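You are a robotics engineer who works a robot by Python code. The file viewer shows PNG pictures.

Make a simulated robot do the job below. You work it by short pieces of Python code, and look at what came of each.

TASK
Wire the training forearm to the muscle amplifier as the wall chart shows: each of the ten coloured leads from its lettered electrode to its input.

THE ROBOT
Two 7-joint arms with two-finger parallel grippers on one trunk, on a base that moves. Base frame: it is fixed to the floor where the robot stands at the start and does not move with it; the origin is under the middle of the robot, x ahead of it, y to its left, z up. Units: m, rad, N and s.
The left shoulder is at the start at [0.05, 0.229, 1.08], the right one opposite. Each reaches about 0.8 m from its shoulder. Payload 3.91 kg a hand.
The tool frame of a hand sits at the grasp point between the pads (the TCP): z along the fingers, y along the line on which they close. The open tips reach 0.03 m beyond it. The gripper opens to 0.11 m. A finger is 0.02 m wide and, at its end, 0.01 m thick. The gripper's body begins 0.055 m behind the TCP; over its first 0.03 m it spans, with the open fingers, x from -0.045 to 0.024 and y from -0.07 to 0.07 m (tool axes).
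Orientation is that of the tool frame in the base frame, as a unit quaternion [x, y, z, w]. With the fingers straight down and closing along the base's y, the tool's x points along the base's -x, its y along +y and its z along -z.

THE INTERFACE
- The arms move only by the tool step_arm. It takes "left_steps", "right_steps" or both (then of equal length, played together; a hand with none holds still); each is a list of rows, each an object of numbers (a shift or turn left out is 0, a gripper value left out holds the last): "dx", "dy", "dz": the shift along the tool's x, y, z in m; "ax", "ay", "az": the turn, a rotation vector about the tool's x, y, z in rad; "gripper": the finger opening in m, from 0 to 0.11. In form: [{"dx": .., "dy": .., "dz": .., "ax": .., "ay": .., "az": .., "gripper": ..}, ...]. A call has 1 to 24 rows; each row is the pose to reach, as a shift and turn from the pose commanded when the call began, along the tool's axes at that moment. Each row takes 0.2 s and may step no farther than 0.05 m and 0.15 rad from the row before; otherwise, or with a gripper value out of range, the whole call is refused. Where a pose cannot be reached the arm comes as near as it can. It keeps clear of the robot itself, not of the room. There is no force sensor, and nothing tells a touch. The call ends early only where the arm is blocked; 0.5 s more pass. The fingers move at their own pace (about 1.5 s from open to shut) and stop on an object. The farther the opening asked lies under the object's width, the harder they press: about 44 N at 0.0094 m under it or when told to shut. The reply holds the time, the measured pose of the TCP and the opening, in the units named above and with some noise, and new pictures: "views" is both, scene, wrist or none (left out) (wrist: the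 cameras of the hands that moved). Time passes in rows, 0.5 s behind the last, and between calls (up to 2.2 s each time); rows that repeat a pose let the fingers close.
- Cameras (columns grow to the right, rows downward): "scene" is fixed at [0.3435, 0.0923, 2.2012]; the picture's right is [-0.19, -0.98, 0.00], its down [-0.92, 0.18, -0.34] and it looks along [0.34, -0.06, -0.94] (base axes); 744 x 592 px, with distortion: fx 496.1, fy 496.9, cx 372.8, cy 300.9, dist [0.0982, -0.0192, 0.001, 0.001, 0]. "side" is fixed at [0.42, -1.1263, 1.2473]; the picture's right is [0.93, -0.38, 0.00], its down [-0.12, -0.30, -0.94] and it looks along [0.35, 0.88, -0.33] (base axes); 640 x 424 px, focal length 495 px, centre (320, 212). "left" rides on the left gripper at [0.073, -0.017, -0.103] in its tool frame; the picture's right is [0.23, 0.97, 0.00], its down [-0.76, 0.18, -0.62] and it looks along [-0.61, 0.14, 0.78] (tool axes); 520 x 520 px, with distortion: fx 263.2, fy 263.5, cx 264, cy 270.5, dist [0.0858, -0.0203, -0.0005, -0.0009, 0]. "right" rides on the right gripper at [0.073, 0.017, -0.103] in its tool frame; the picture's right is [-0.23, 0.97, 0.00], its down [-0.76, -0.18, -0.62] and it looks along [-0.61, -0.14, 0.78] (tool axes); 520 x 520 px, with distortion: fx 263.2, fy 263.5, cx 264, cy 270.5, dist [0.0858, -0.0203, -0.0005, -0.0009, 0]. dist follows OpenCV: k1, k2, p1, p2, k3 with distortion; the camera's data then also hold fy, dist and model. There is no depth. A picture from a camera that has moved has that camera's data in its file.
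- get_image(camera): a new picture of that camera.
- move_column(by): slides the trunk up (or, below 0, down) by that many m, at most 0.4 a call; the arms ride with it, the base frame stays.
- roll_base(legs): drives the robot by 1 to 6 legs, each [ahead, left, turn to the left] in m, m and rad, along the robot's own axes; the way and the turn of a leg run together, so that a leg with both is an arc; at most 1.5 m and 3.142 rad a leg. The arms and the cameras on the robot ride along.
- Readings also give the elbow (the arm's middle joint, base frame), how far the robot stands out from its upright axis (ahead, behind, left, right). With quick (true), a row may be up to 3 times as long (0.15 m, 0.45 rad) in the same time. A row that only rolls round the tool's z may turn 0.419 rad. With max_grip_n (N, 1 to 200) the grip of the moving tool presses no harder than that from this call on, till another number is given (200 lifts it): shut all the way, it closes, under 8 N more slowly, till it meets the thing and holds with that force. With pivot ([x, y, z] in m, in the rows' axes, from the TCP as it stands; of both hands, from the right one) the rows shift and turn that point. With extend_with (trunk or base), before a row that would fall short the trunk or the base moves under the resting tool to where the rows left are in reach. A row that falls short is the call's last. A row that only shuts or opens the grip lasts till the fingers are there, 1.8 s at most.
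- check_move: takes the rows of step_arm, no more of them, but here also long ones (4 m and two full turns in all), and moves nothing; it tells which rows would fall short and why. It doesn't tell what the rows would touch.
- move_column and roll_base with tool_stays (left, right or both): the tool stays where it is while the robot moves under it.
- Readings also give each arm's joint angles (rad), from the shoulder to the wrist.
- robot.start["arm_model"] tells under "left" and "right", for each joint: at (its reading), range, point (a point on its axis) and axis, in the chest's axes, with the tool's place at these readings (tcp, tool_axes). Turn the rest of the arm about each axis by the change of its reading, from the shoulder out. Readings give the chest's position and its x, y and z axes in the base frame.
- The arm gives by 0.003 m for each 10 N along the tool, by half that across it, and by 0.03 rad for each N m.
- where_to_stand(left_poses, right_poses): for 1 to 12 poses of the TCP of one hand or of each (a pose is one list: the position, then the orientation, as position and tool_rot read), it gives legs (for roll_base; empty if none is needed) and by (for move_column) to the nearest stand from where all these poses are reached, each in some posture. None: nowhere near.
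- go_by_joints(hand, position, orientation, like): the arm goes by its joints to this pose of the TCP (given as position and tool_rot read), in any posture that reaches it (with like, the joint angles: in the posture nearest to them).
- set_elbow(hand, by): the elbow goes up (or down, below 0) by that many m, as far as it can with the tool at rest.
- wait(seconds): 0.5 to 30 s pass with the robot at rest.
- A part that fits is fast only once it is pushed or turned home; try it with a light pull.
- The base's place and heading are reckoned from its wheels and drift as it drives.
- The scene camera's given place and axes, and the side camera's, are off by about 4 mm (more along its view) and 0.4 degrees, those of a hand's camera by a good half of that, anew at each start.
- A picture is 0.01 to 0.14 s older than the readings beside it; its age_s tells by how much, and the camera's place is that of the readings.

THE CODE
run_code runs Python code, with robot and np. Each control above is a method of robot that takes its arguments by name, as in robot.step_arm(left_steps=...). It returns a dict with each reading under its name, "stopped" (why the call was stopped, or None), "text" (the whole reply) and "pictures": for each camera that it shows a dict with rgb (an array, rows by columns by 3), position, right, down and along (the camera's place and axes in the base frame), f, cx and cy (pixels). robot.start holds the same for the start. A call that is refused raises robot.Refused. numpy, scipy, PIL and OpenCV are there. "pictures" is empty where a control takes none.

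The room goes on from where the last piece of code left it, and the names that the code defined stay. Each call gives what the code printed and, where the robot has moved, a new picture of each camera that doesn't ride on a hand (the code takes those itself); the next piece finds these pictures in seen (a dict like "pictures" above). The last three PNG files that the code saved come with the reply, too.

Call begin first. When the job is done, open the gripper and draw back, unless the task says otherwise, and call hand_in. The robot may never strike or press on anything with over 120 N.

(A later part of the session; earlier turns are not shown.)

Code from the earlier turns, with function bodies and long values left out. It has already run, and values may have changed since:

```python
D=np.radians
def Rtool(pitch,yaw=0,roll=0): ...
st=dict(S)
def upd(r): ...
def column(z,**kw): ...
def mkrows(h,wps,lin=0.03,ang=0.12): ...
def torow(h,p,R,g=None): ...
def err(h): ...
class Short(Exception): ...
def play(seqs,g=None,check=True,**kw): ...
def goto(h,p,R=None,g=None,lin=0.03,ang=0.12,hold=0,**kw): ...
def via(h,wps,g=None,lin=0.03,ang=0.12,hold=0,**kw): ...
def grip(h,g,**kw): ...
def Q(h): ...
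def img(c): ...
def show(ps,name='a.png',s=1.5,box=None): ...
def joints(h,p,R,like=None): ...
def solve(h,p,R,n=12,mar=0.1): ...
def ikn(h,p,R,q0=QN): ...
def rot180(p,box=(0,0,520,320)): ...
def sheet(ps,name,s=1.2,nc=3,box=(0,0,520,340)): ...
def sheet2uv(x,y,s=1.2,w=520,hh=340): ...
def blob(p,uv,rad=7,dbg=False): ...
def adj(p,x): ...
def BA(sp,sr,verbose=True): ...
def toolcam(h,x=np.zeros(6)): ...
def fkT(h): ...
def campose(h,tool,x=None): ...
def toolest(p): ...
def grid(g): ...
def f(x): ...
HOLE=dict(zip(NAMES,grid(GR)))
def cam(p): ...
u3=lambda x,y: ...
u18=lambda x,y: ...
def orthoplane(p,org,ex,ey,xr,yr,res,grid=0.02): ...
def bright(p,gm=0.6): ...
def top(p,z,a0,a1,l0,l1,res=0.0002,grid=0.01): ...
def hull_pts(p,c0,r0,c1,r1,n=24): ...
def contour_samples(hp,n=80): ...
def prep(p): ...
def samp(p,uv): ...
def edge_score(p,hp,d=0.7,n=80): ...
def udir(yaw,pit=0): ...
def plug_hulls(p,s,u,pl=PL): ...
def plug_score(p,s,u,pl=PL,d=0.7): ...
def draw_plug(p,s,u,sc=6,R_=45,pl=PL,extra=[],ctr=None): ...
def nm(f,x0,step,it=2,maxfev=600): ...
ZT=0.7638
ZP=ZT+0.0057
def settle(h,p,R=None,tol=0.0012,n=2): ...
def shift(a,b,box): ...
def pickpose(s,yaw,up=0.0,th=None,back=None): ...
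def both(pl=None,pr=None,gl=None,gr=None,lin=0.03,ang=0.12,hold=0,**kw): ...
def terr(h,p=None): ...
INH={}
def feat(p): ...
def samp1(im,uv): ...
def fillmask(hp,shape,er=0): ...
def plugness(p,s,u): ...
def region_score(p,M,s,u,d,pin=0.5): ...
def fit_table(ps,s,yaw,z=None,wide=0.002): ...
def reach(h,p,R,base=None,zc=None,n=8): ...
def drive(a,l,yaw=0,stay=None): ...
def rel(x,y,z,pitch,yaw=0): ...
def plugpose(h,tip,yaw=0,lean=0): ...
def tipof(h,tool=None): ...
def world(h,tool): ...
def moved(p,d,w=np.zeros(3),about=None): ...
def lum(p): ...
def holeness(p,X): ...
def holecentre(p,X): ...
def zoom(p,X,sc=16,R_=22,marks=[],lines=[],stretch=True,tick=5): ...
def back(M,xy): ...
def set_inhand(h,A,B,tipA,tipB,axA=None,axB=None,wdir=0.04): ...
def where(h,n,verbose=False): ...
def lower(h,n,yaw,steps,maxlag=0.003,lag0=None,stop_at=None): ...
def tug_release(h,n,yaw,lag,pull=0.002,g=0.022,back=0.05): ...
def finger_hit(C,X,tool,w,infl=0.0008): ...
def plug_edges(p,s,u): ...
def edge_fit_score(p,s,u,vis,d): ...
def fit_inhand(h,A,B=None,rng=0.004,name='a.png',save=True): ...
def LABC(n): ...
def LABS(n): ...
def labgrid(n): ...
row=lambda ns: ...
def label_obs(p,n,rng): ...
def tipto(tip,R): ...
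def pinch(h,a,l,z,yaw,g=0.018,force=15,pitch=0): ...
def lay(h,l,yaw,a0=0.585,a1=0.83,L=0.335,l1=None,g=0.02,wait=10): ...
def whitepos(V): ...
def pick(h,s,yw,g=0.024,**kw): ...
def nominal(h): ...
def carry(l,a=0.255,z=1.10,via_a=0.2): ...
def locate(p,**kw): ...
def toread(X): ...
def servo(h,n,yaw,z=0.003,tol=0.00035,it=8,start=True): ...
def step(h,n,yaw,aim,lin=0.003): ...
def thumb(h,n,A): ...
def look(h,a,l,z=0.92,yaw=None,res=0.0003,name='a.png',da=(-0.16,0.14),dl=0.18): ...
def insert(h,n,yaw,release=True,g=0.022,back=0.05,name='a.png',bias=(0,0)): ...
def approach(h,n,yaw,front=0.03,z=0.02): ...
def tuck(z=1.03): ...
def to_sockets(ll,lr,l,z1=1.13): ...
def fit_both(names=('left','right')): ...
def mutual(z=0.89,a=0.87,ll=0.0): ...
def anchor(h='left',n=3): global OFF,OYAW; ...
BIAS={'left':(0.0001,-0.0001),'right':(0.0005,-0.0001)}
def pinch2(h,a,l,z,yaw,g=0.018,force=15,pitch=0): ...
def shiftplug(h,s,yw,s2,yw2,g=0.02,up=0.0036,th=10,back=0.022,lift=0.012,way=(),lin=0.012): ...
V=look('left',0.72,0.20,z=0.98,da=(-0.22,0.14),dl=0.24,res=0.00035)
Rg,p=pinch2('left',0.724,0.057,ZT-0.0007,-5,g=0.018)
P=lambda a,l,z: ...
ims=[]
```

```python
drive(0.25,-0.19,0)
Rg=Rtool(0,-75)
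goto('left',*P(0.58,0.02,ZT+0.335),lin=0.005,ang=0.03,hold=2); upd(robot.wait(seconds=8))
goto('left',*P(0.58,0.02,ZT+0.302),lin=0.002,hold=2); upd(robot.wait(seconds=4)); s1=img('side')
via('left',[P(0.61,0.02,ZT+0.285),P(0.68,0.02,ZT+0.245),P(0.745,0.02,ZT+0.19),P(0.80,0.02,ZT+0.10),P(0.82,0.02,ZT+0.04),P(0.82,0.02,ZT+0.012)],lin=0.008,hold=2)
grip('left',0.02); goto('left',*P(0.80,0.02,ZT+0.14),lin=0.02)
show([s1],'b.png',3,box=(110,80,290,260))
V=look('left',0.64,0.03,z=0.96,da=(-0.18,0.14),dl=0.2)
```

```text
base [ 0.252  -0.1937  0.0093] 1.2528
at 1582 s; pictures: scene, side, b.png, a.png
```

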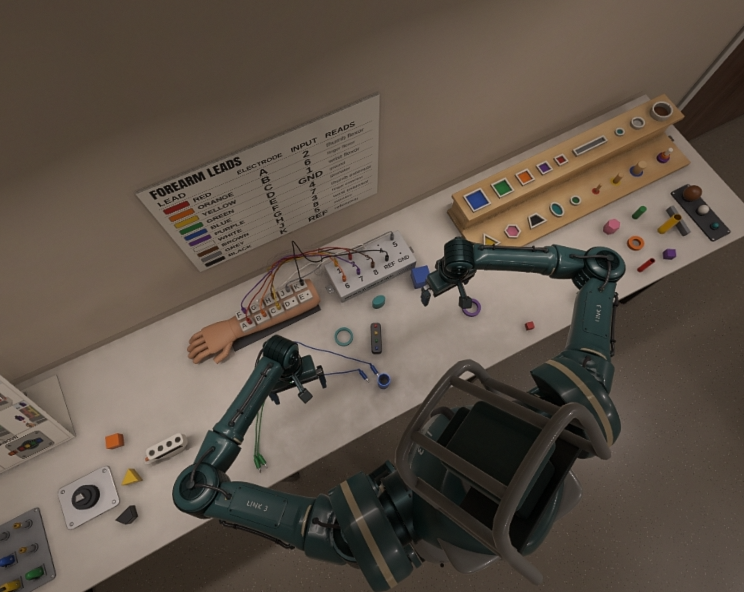

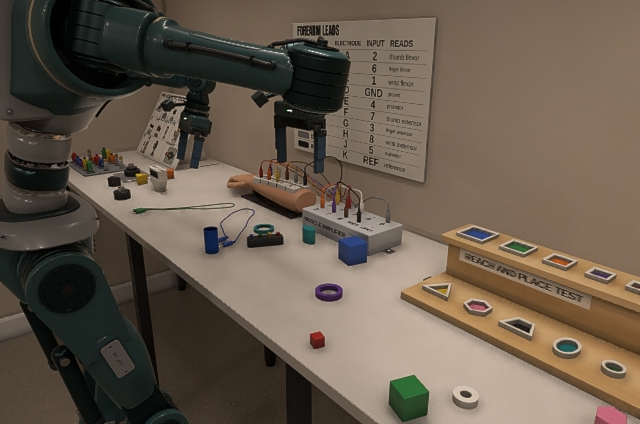

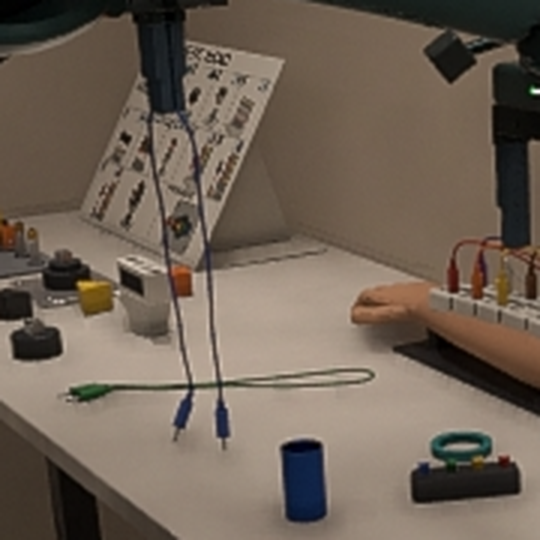

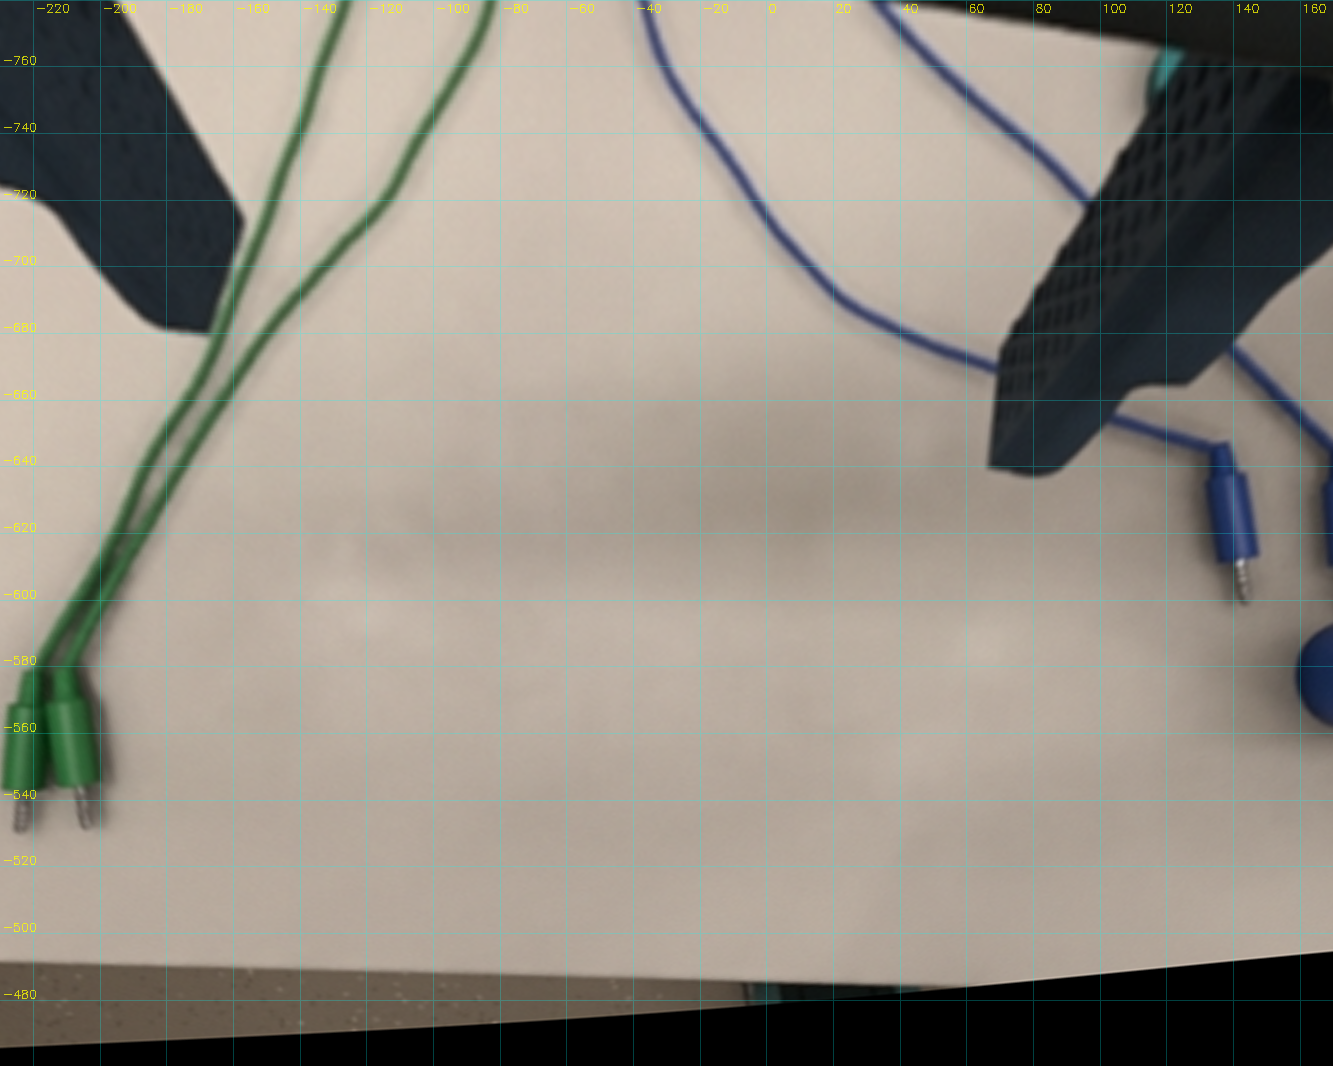

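```python
goto('right',*rel(0.42,-0.33,1.05,0))
V=look('left',0.70,-0.11,z=0.96,da=(-0.18,0.14),dl=0.18)
```

```text
at 1585 s; pictures: scene, side, a.png
```

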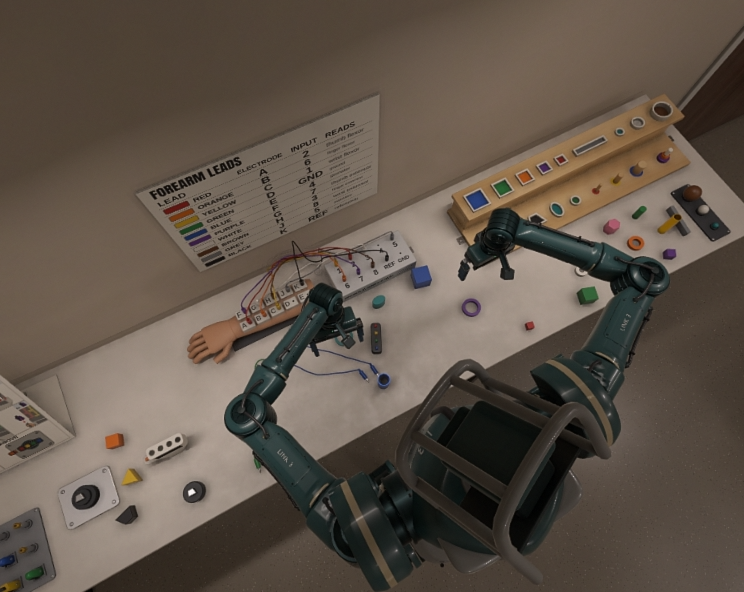

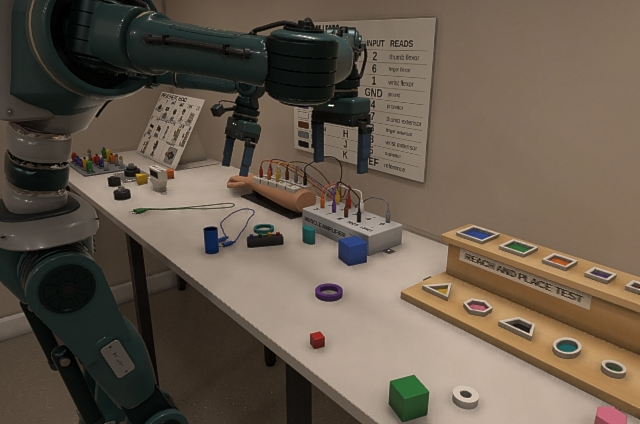

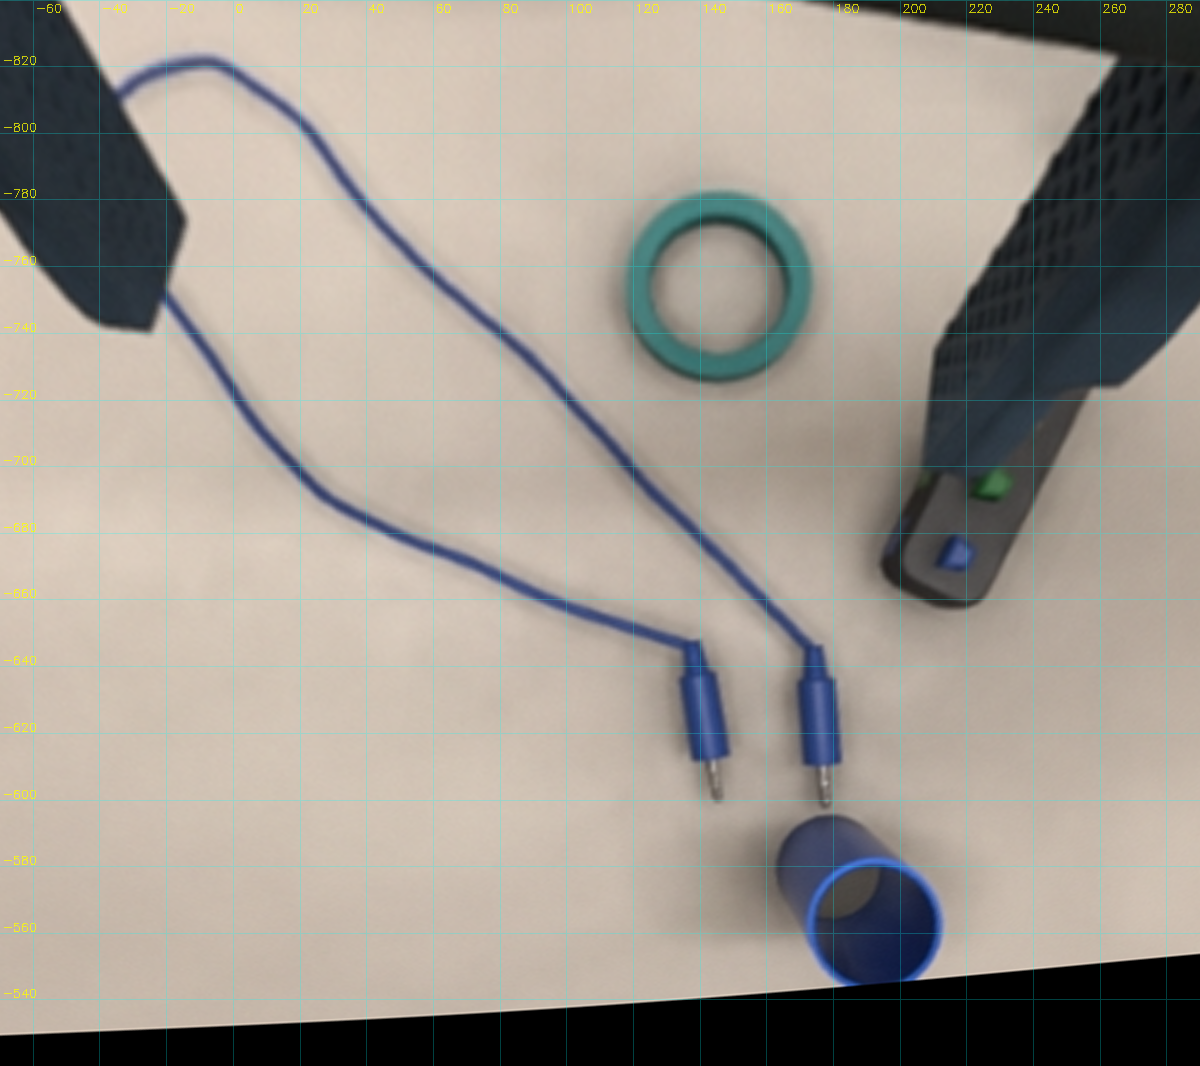

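```python
A1=shiftplug('left',(0.612,-0.143),D(188),(0.545,0.05),D(180),g=0.018,way=[(0.605,-0.09,D(186))],lin=0.01)
show([rot180(A1)],'b.png',1.3)
V=look('left',0.68,-0.09,z=0.96,da=(-0.18,0.14),dl=0.18)
```

```text
fit [ 0.6119 -0.1434  0.7695] 191.73853856465374 1.3834588527679443
w 0.0109
at 1607 s; pictures: scene, side, b.png, a.png
```

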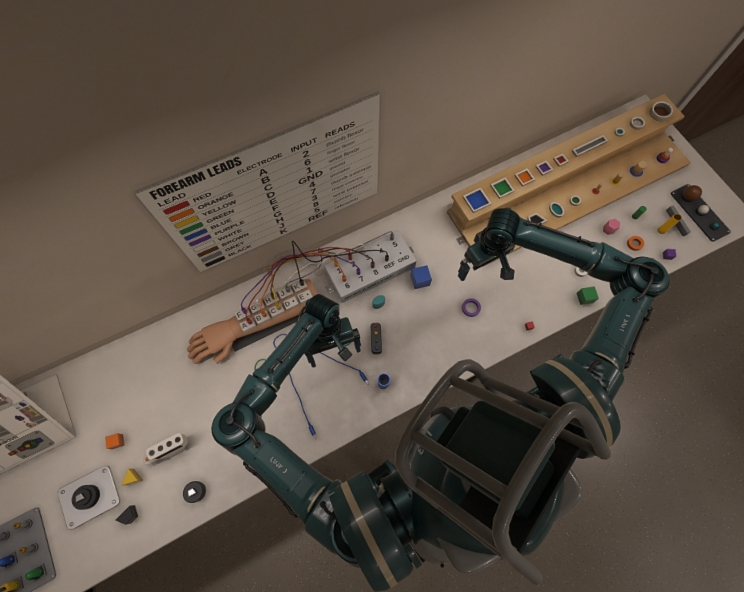

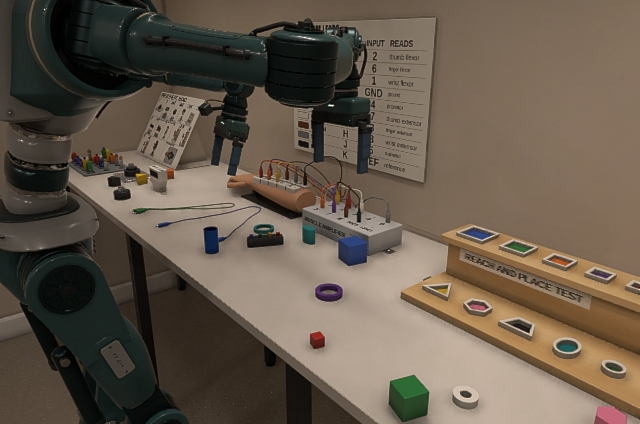

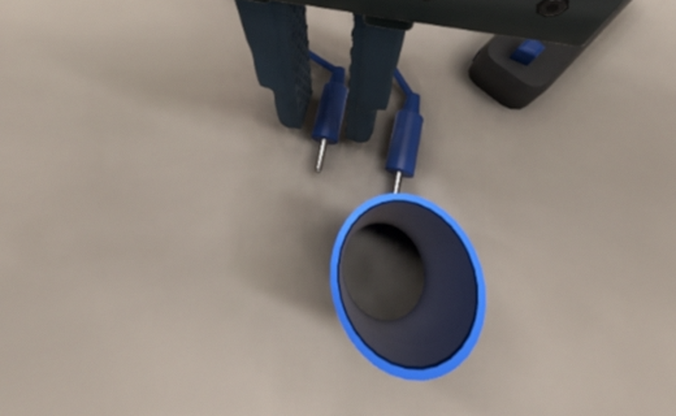

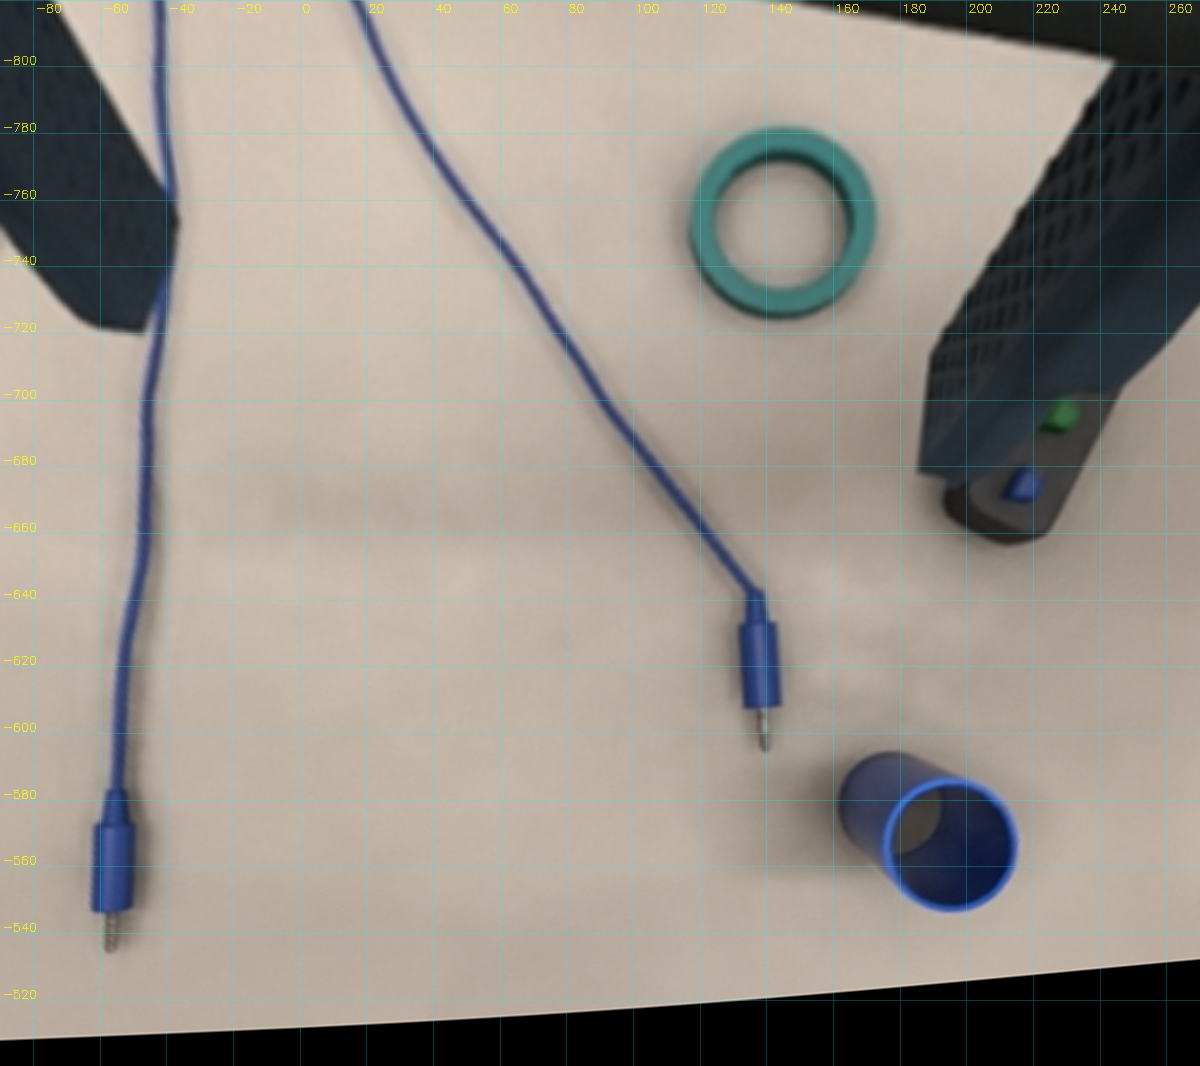

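```python
A1=shiftplug('left',(0.6075,-0.139),D(183),(0.543,0.0),D(180),g=0.018,way=[(0.60,-0.09,D(183))],lin=0.01)
goto('left',(0.60,0.0,0.95),Rtool(0,0),g=0.11); tuck(); drive(0.205,0.02,0); column(1.225)
goto('right',(0.60,-0.29,1.0),Rtool(0,0))
V=look('left',0.62,0.04)
```

```text
fit [ 0.6075 -0.1391  0.7695] 183.17051380308652 1.2711800336837769
w 0.0107
base [0.2035 0.0225 0.0003] 1.2507
at 1634 s; pictures: scene, side, a.png
```

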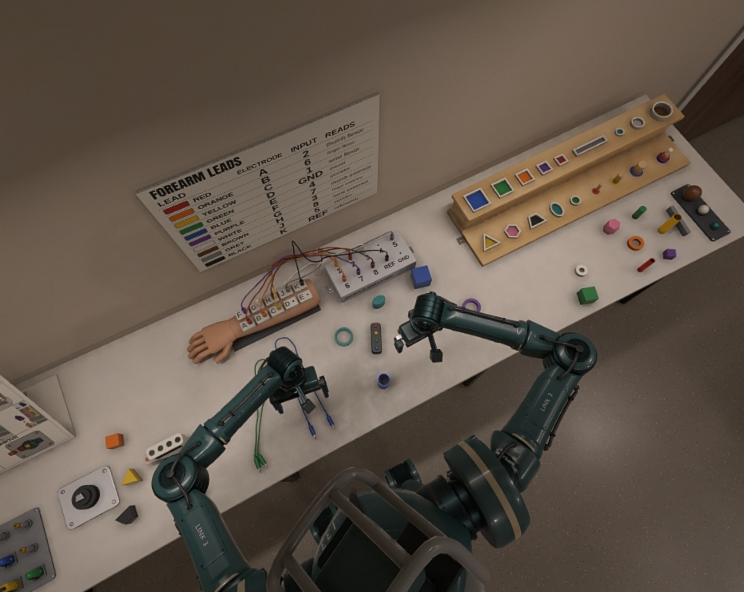

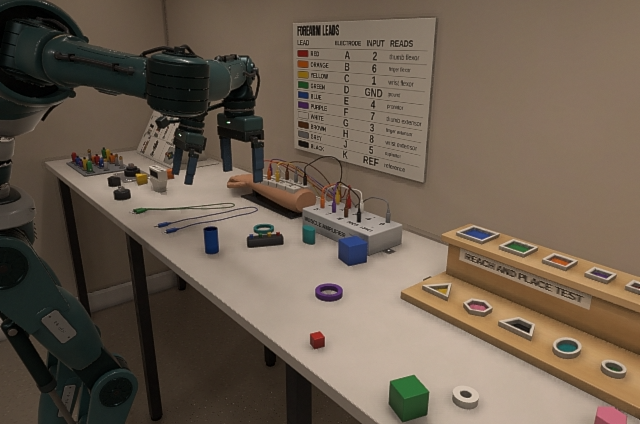

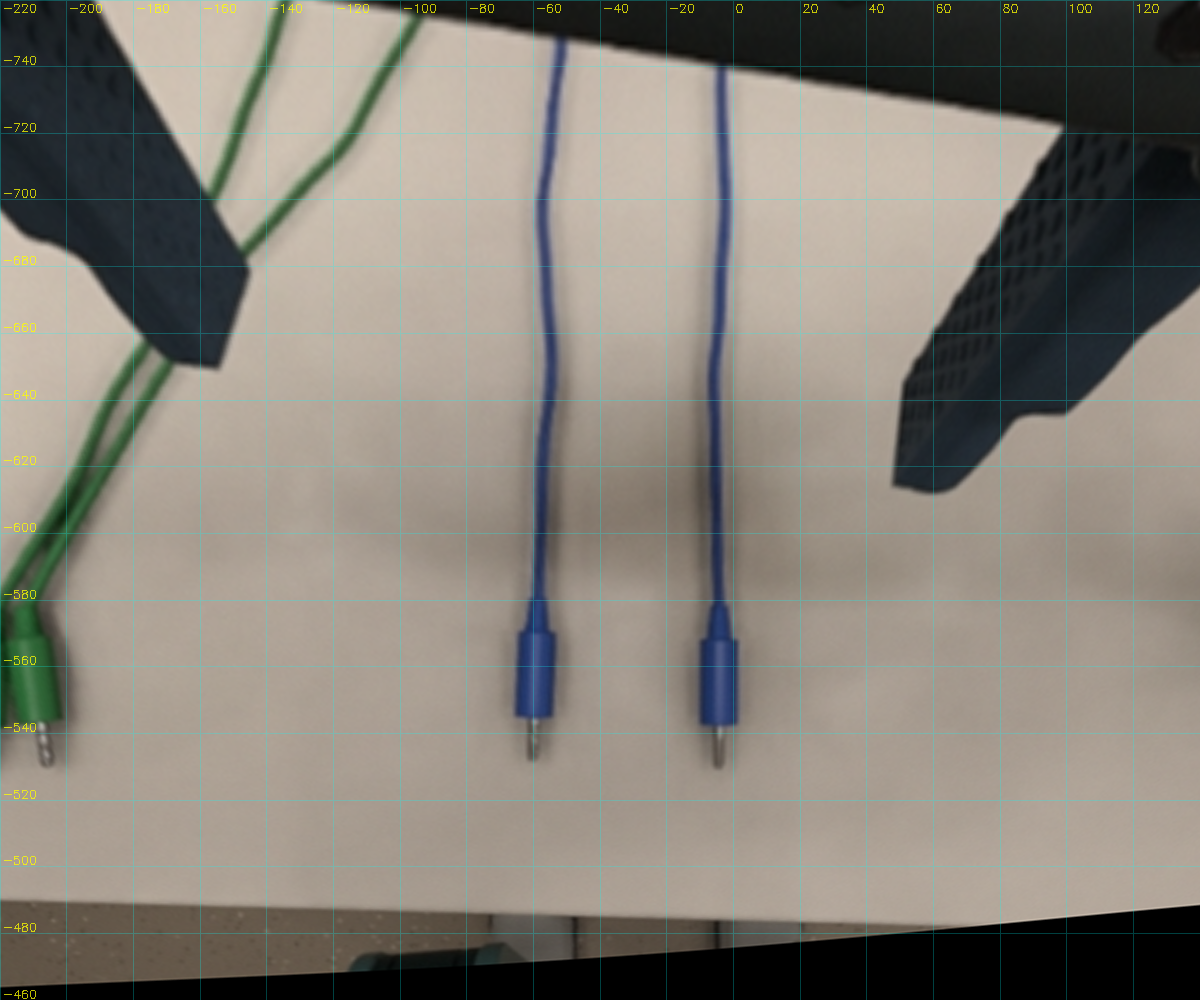

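```python
pick('left',(0.545,0.060),D(178),name='b.png')
via('left',[((0.62,0.08,0.88),Rtool(-35,0)),((0.74,0.21,0.94),Rtool(0,0))],lin=0.02)
goto('right',(0.58,-0.005,0.87),Rtool(-25,10),g=0.11,hold=2); V=cam(img('right'))
show([top(V,ZP,0.48,0.68,-0.13,0.11,res=0.0003,grid=0.02)],'a.png',1)
```

```text
fit1 [0.5457 0.0608 0.7695] 178.88137239801813 1.3718202114105225
fit2 [0.5459 0.0612 0.7695] 178.81990606109196 1.3382558822631836 e [ 0.0005 -0.0004  0.0014]
  up -0.0018 err [ 0.0029 -1.2615  1.1995] [ 0.7939 -1.1104]
width 0.0102 0.0102 in hand (array([0.0047, 0.    , 0.0356]), array([0.6428, 0.    , 0.766 ]))
at 1652 s; pictures: scene, side, b.png, a.png
```

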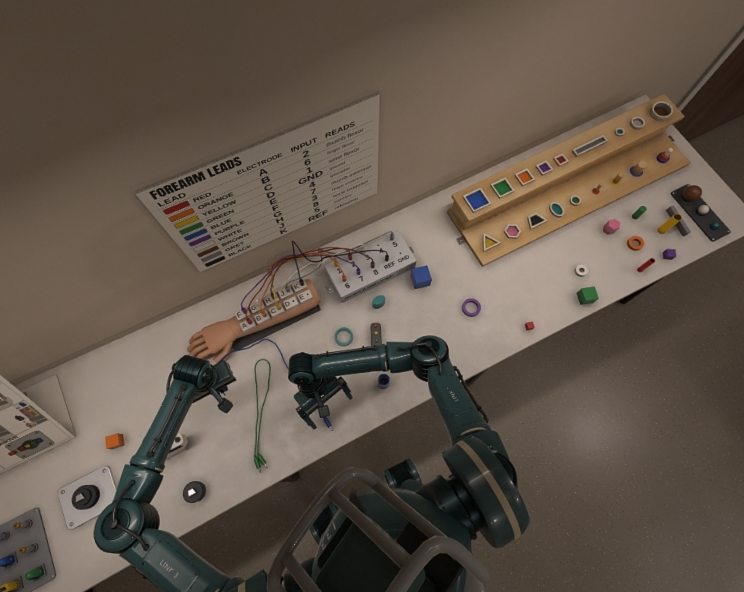

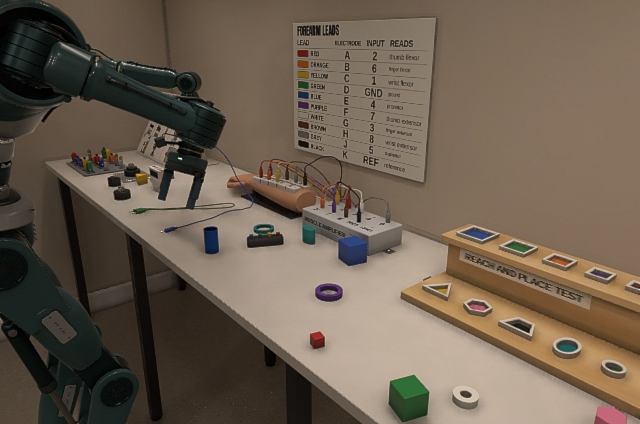

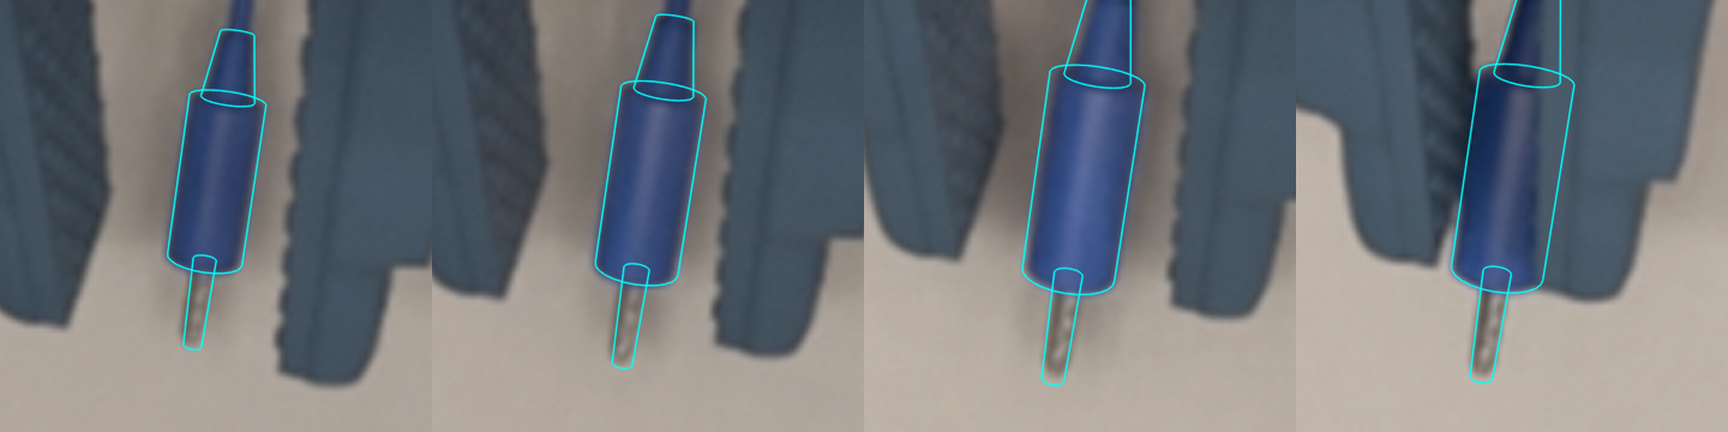

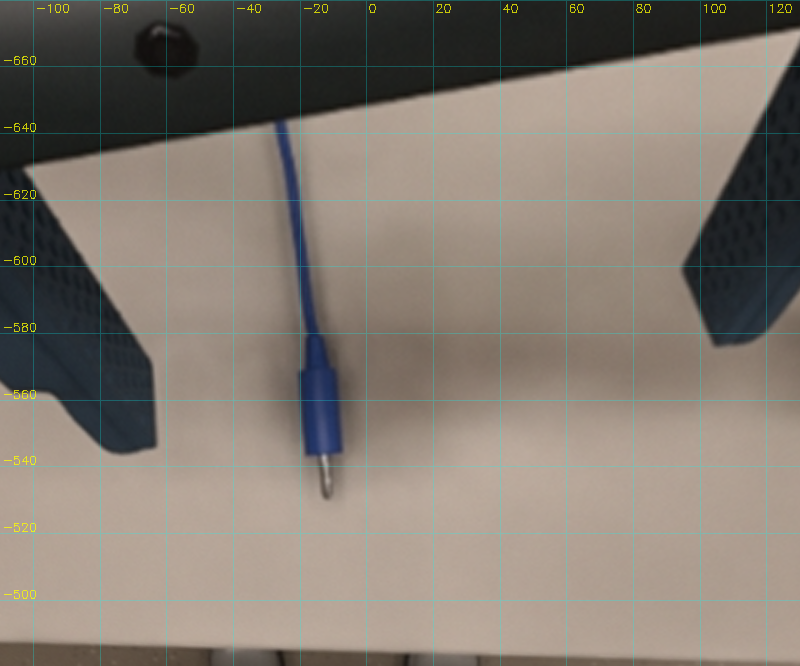

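```python
pick('right',(0.5435,0.013),D(184),back=0.016,name='b.png')
goto('right',(0.58,-0.02,0.93),Rtool(-15,5),lin=0.02)
both(((0.72,0.21,1.08),Rtool(20,0)),((0.64,-0.08,1.08),Rtool(20,0)),lin=0.02)
print(st['left_width'],st['right_width'])
column(1.24); carry(-0.19,z=1.13)
for h in INH: nominal(h)
both(plugpose('left',(0.975,-0.05,1.15),0),plugpose('right',(0.975,-0.36,1.15),0),lin=0.02,hold=3)
both(plugpose('left',(0.99,-0.05,1.0),0),plugpose('right',(0.99,-0.36,0.95),0),lin=0.015,hold=1)
show([rot180(img('left')),rot180(img('right'))],'a.png',1.7)
```

```text
fit1 [0.5439 0.0135 0.7695] 185.75503732082106 1.2272682189941406
fit2 [0.5456 0.0133 0.7695] 186.20146169531873 1.3574423789978027 e [ 0.0005 -0.0017 -0.0019]
  up -0.002 err [-1.5047 -0.878  -0.4002] [-0.1745 -1.1396]
width 0.0104 0.0104 in hand (array([ 0.0047, -0.    ,  0.0356]), array([ 0.6428, -0.    ,  0.766 ]))
0.0103 0.0104
base [ 0.1952 -0.1938  0.0063] 1.2408
base [ 0.257  -0.1879  0.0043] 1.2398
at 1679 s; pictures: scene, side, b.png, a.png
```

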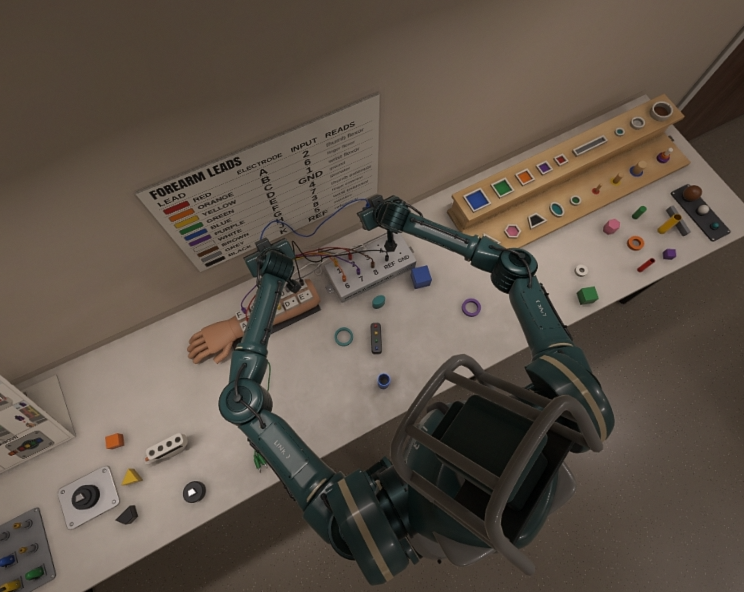

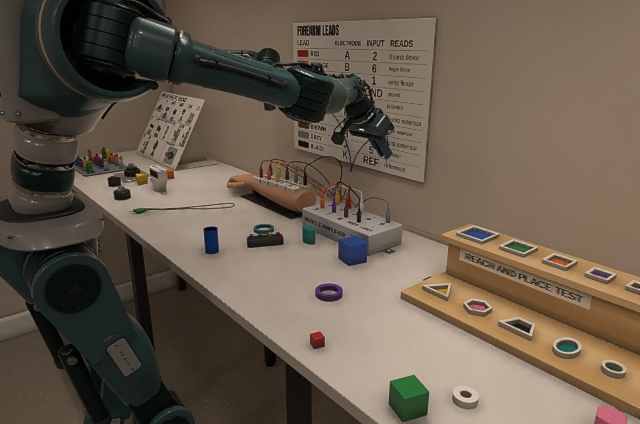

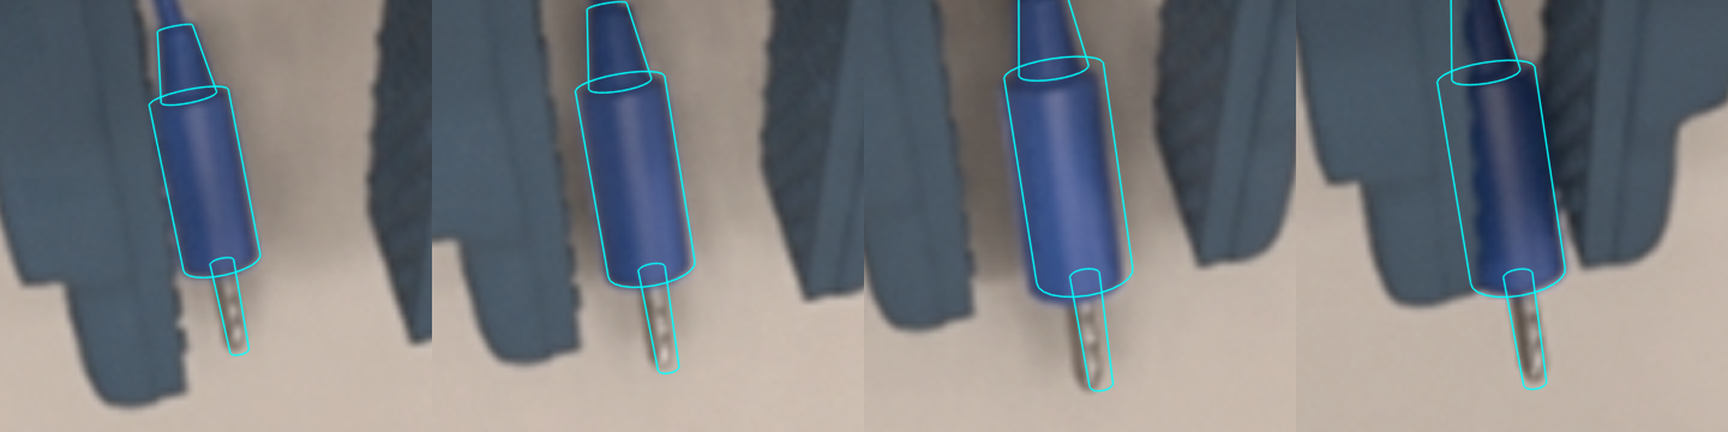

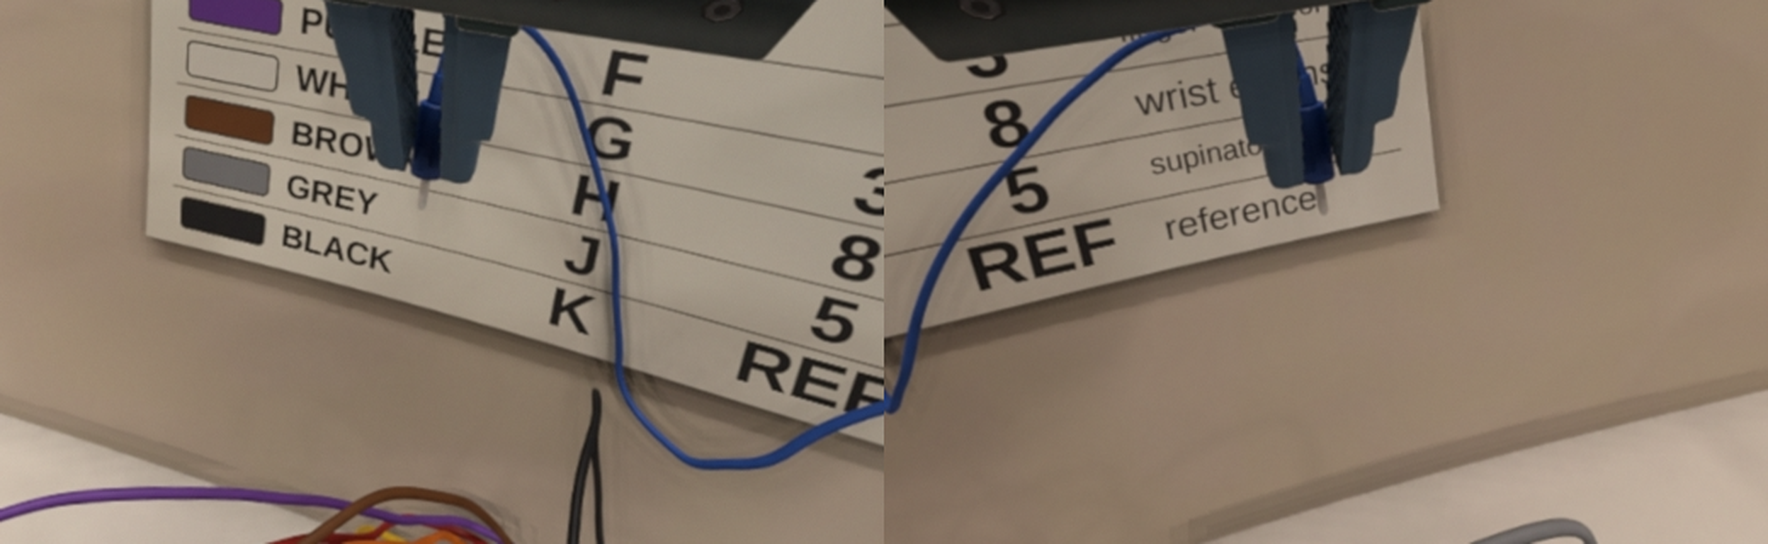

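```python
V=mutual(ll=-0.04,a=0.856)
```

```text
OFF [-0.0001 -0.0175  0.    ] 0.03343558473346434
  locate left LC LD LE LH LJ LK L1 L6 L7 D E res 0.18 corr [-0.1  0.   0.8 -1.4 -1.   0.2]
  locate right LE L6 D E res 0.17 corr [-0.9 -2.8  1.4  1.5 -2.6  0.2]
  in hand [ 3.756   0.1099 37.7259] angle 41.2 0.4 tip change [-0.6695  0.2125 -0.0608] score 489
   left finger clearance 2.8, grip depth 4.3
  in hand [ 2.9161 -0.2769 38.6054] angle 40.7 -0.3 tip change [-1.5974 -0.3436  0.8954] score 449
   right finger clearance 3.0, grip depth 3.2
at 1683 s; pictures: scene, side, b.png, a.png
```

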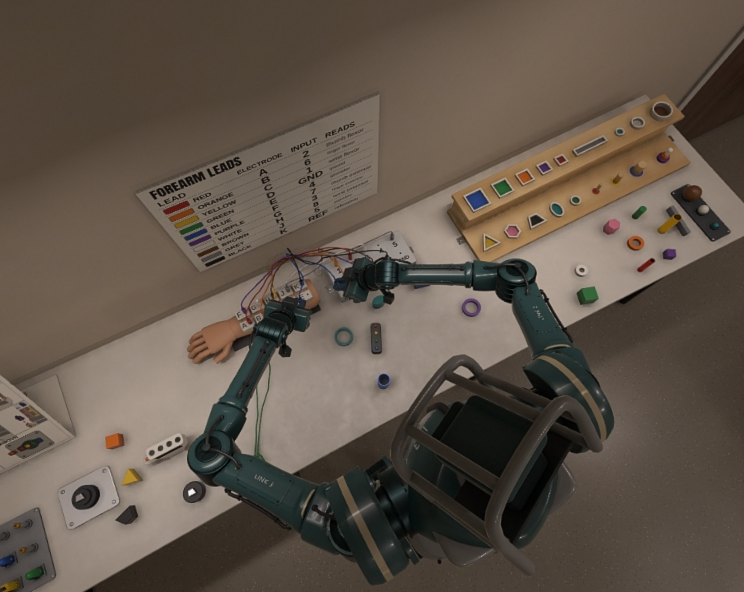

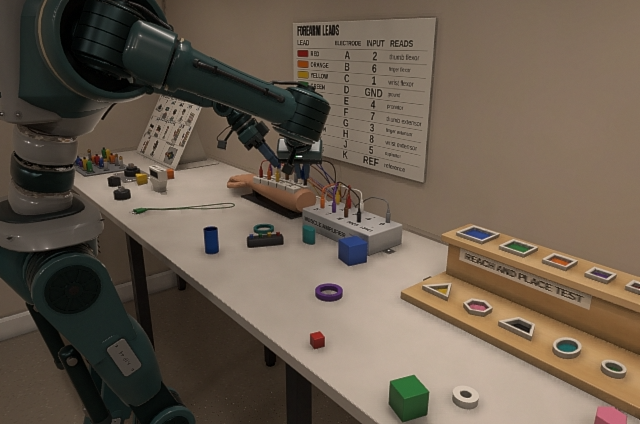

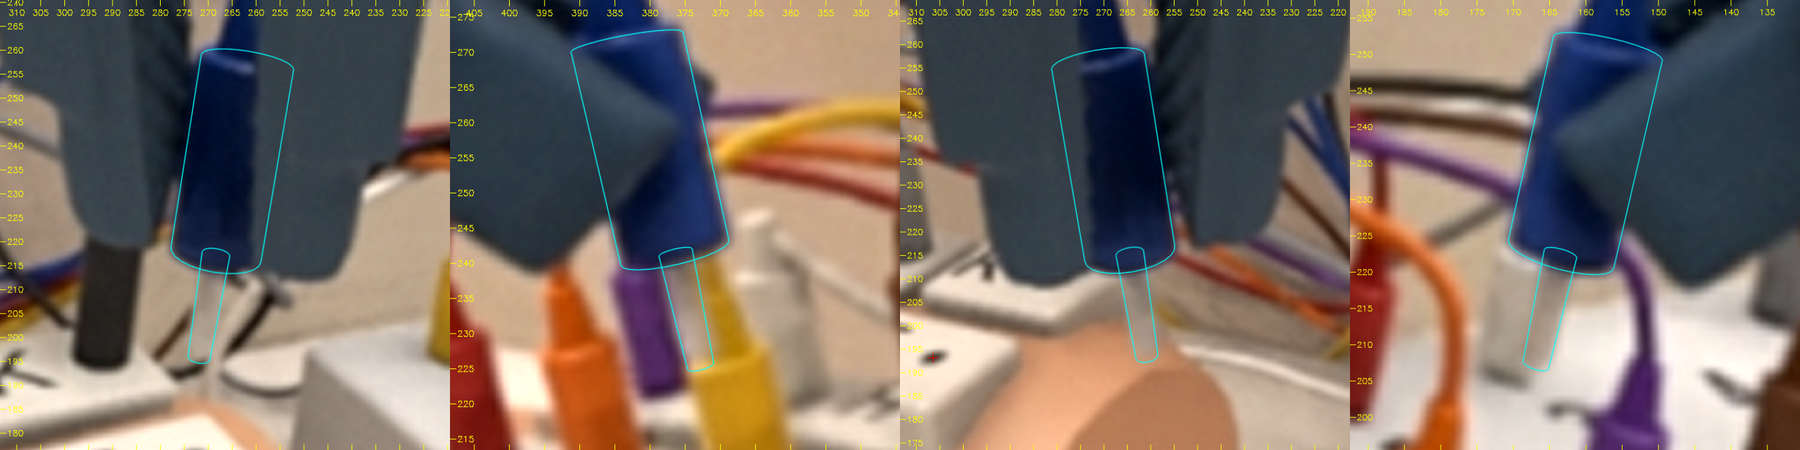

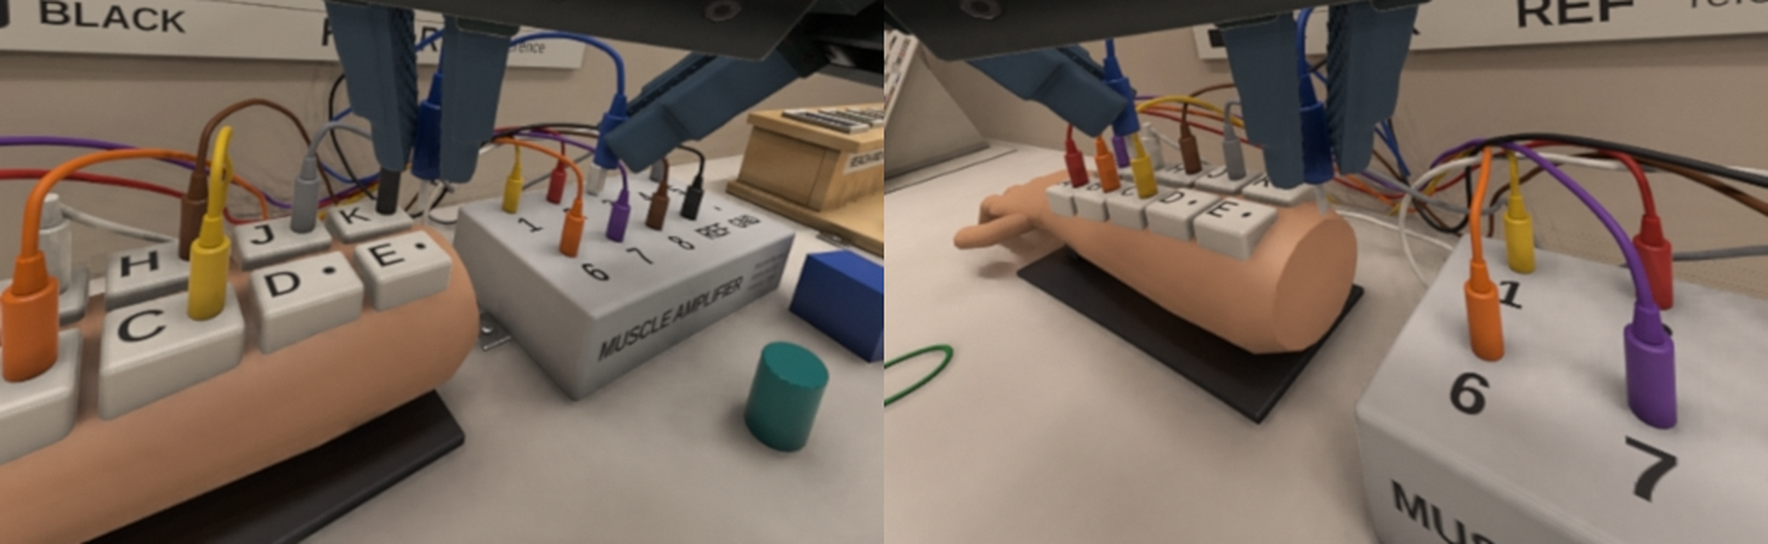

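```python
for yw in(20,28,35): print(yw,reach('right',*plugpose('right',toread(HOLE['4'])+[0,0,-0.022],yw)))
both(plugpose('left',(0.86,-0.08,0.90),-20),plugpose('right',(0.88,-0.23,0.94),25),lin=0.012)
both(plugpose('left',(0.86,-0.10,0.89),-5),plugpose('right',(0.92,-0.37,0.93),25),lin=0.012)
pl=approach('left','E',-5,front=0.02)
insert('left','E',-5,bias=BIAS['left'],name='b.png')
goto('left',(0.76,0.0,0.98),Rtool(30,-10),lin=0.02)
show([rot180(img('left')),rot180(img('right'))],'a.png',1.7)
```

```text
20 [ 1.13  0.48 -1.68  0.95  1.1  -0.41  0.44]
28 [ 1.09  0.48 -1.57  0.88  1.42 -0.42 -0.07]
35 [ 0.99  0.45 -1.28  0.8   1.51 -0.55 -0.48]
  hover [0.5192 0.0672 5.4219] 7
  hover [0.6466 0.5645 4.406 ] 7
  hover [ 0.1131 -0.7466  2.1882] 7
  down [ 0.4895 -0.9621  1.2377] lag [ 0.3895 -0.8621  0.0377]
  down [ 0.509  -1.3374  0.1698] lag [ 0.409  -1.2374  0.7698]
  down [-0.0731 -0.9178 -0.5349] lag [-0.1731 -0.8178  1.4651]
  down [-0.6845 -0.4911 -1.2893] lag [-0.7845 -0.3911  1.9107]
  down [-0.9694 -0.1426 -1.9552] lag [-1.0694 -0.0426  2.2448]
  down [-0.9732 -0.1743 -2.3684] lag [-1.0732 -0.0743  2.1316]
  down [1.3439 0.4174 2.4328] lag [1.2439 0.5174 1.2328]
  down [0.2699 0.0703 1.3501] lag [0.1699 0.1703 1.9501]
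  down [-0.4045  0.7719 -0.2183] lag [-0.5045  0.8719  1.7817]
  down [-0.0097 -0.098  -1.1112] lag [-0.1097  0.002   2.0888]
  down [-0.8689 -0.1715 -1.9917] lag [-0.9689 -0.0715  2.2083]
  down [-0.9096 -0.1962 -2.3106] lag [-1.0096 -0.0962  2.1894]
  down [ 0.33   -0.8245  2.3052] lag [ 0.23   -0.7245  1.1052]
  down [-0.5956 -0.4673  0.9359] lag [-0.6956 -0.3673  1.5359]
  down [-0.2189  0.0608 -1.2059] lag [-0.3189  0.1608  0.7941]
  down [-0.5168  0.0914 -1.5098] lag [-0.6168  0.1914  1.6902]
  down [-0.7874 -0.1994 -2.0524] lag [-0.8874 -0.0994  2.1476]
  down [-0.7691 -0.1799 -2.2917] lag [-0.8691 -0.0799  2.2083]
Traceback (most recent call last):
  File "code152", line 5, in <module>
    insert('left','E',-5,bias=BIAS['left'],name='b.png')
    ~~~~~~^^^^^^^^^^^^^^^^^^^^^^^^^^^^^^^^^^^^^^^^^^^^^^
  File "code79", line 18, in insert
    if not ok: FREE.add(n); show(ims,name,1); raise Short('did not enter')
                                              ^^^^^^^^^^^^^^^^^^^^^^^^^^^^
Short: did not enter
at 1704 s; pictures: scene, side, b.png
```

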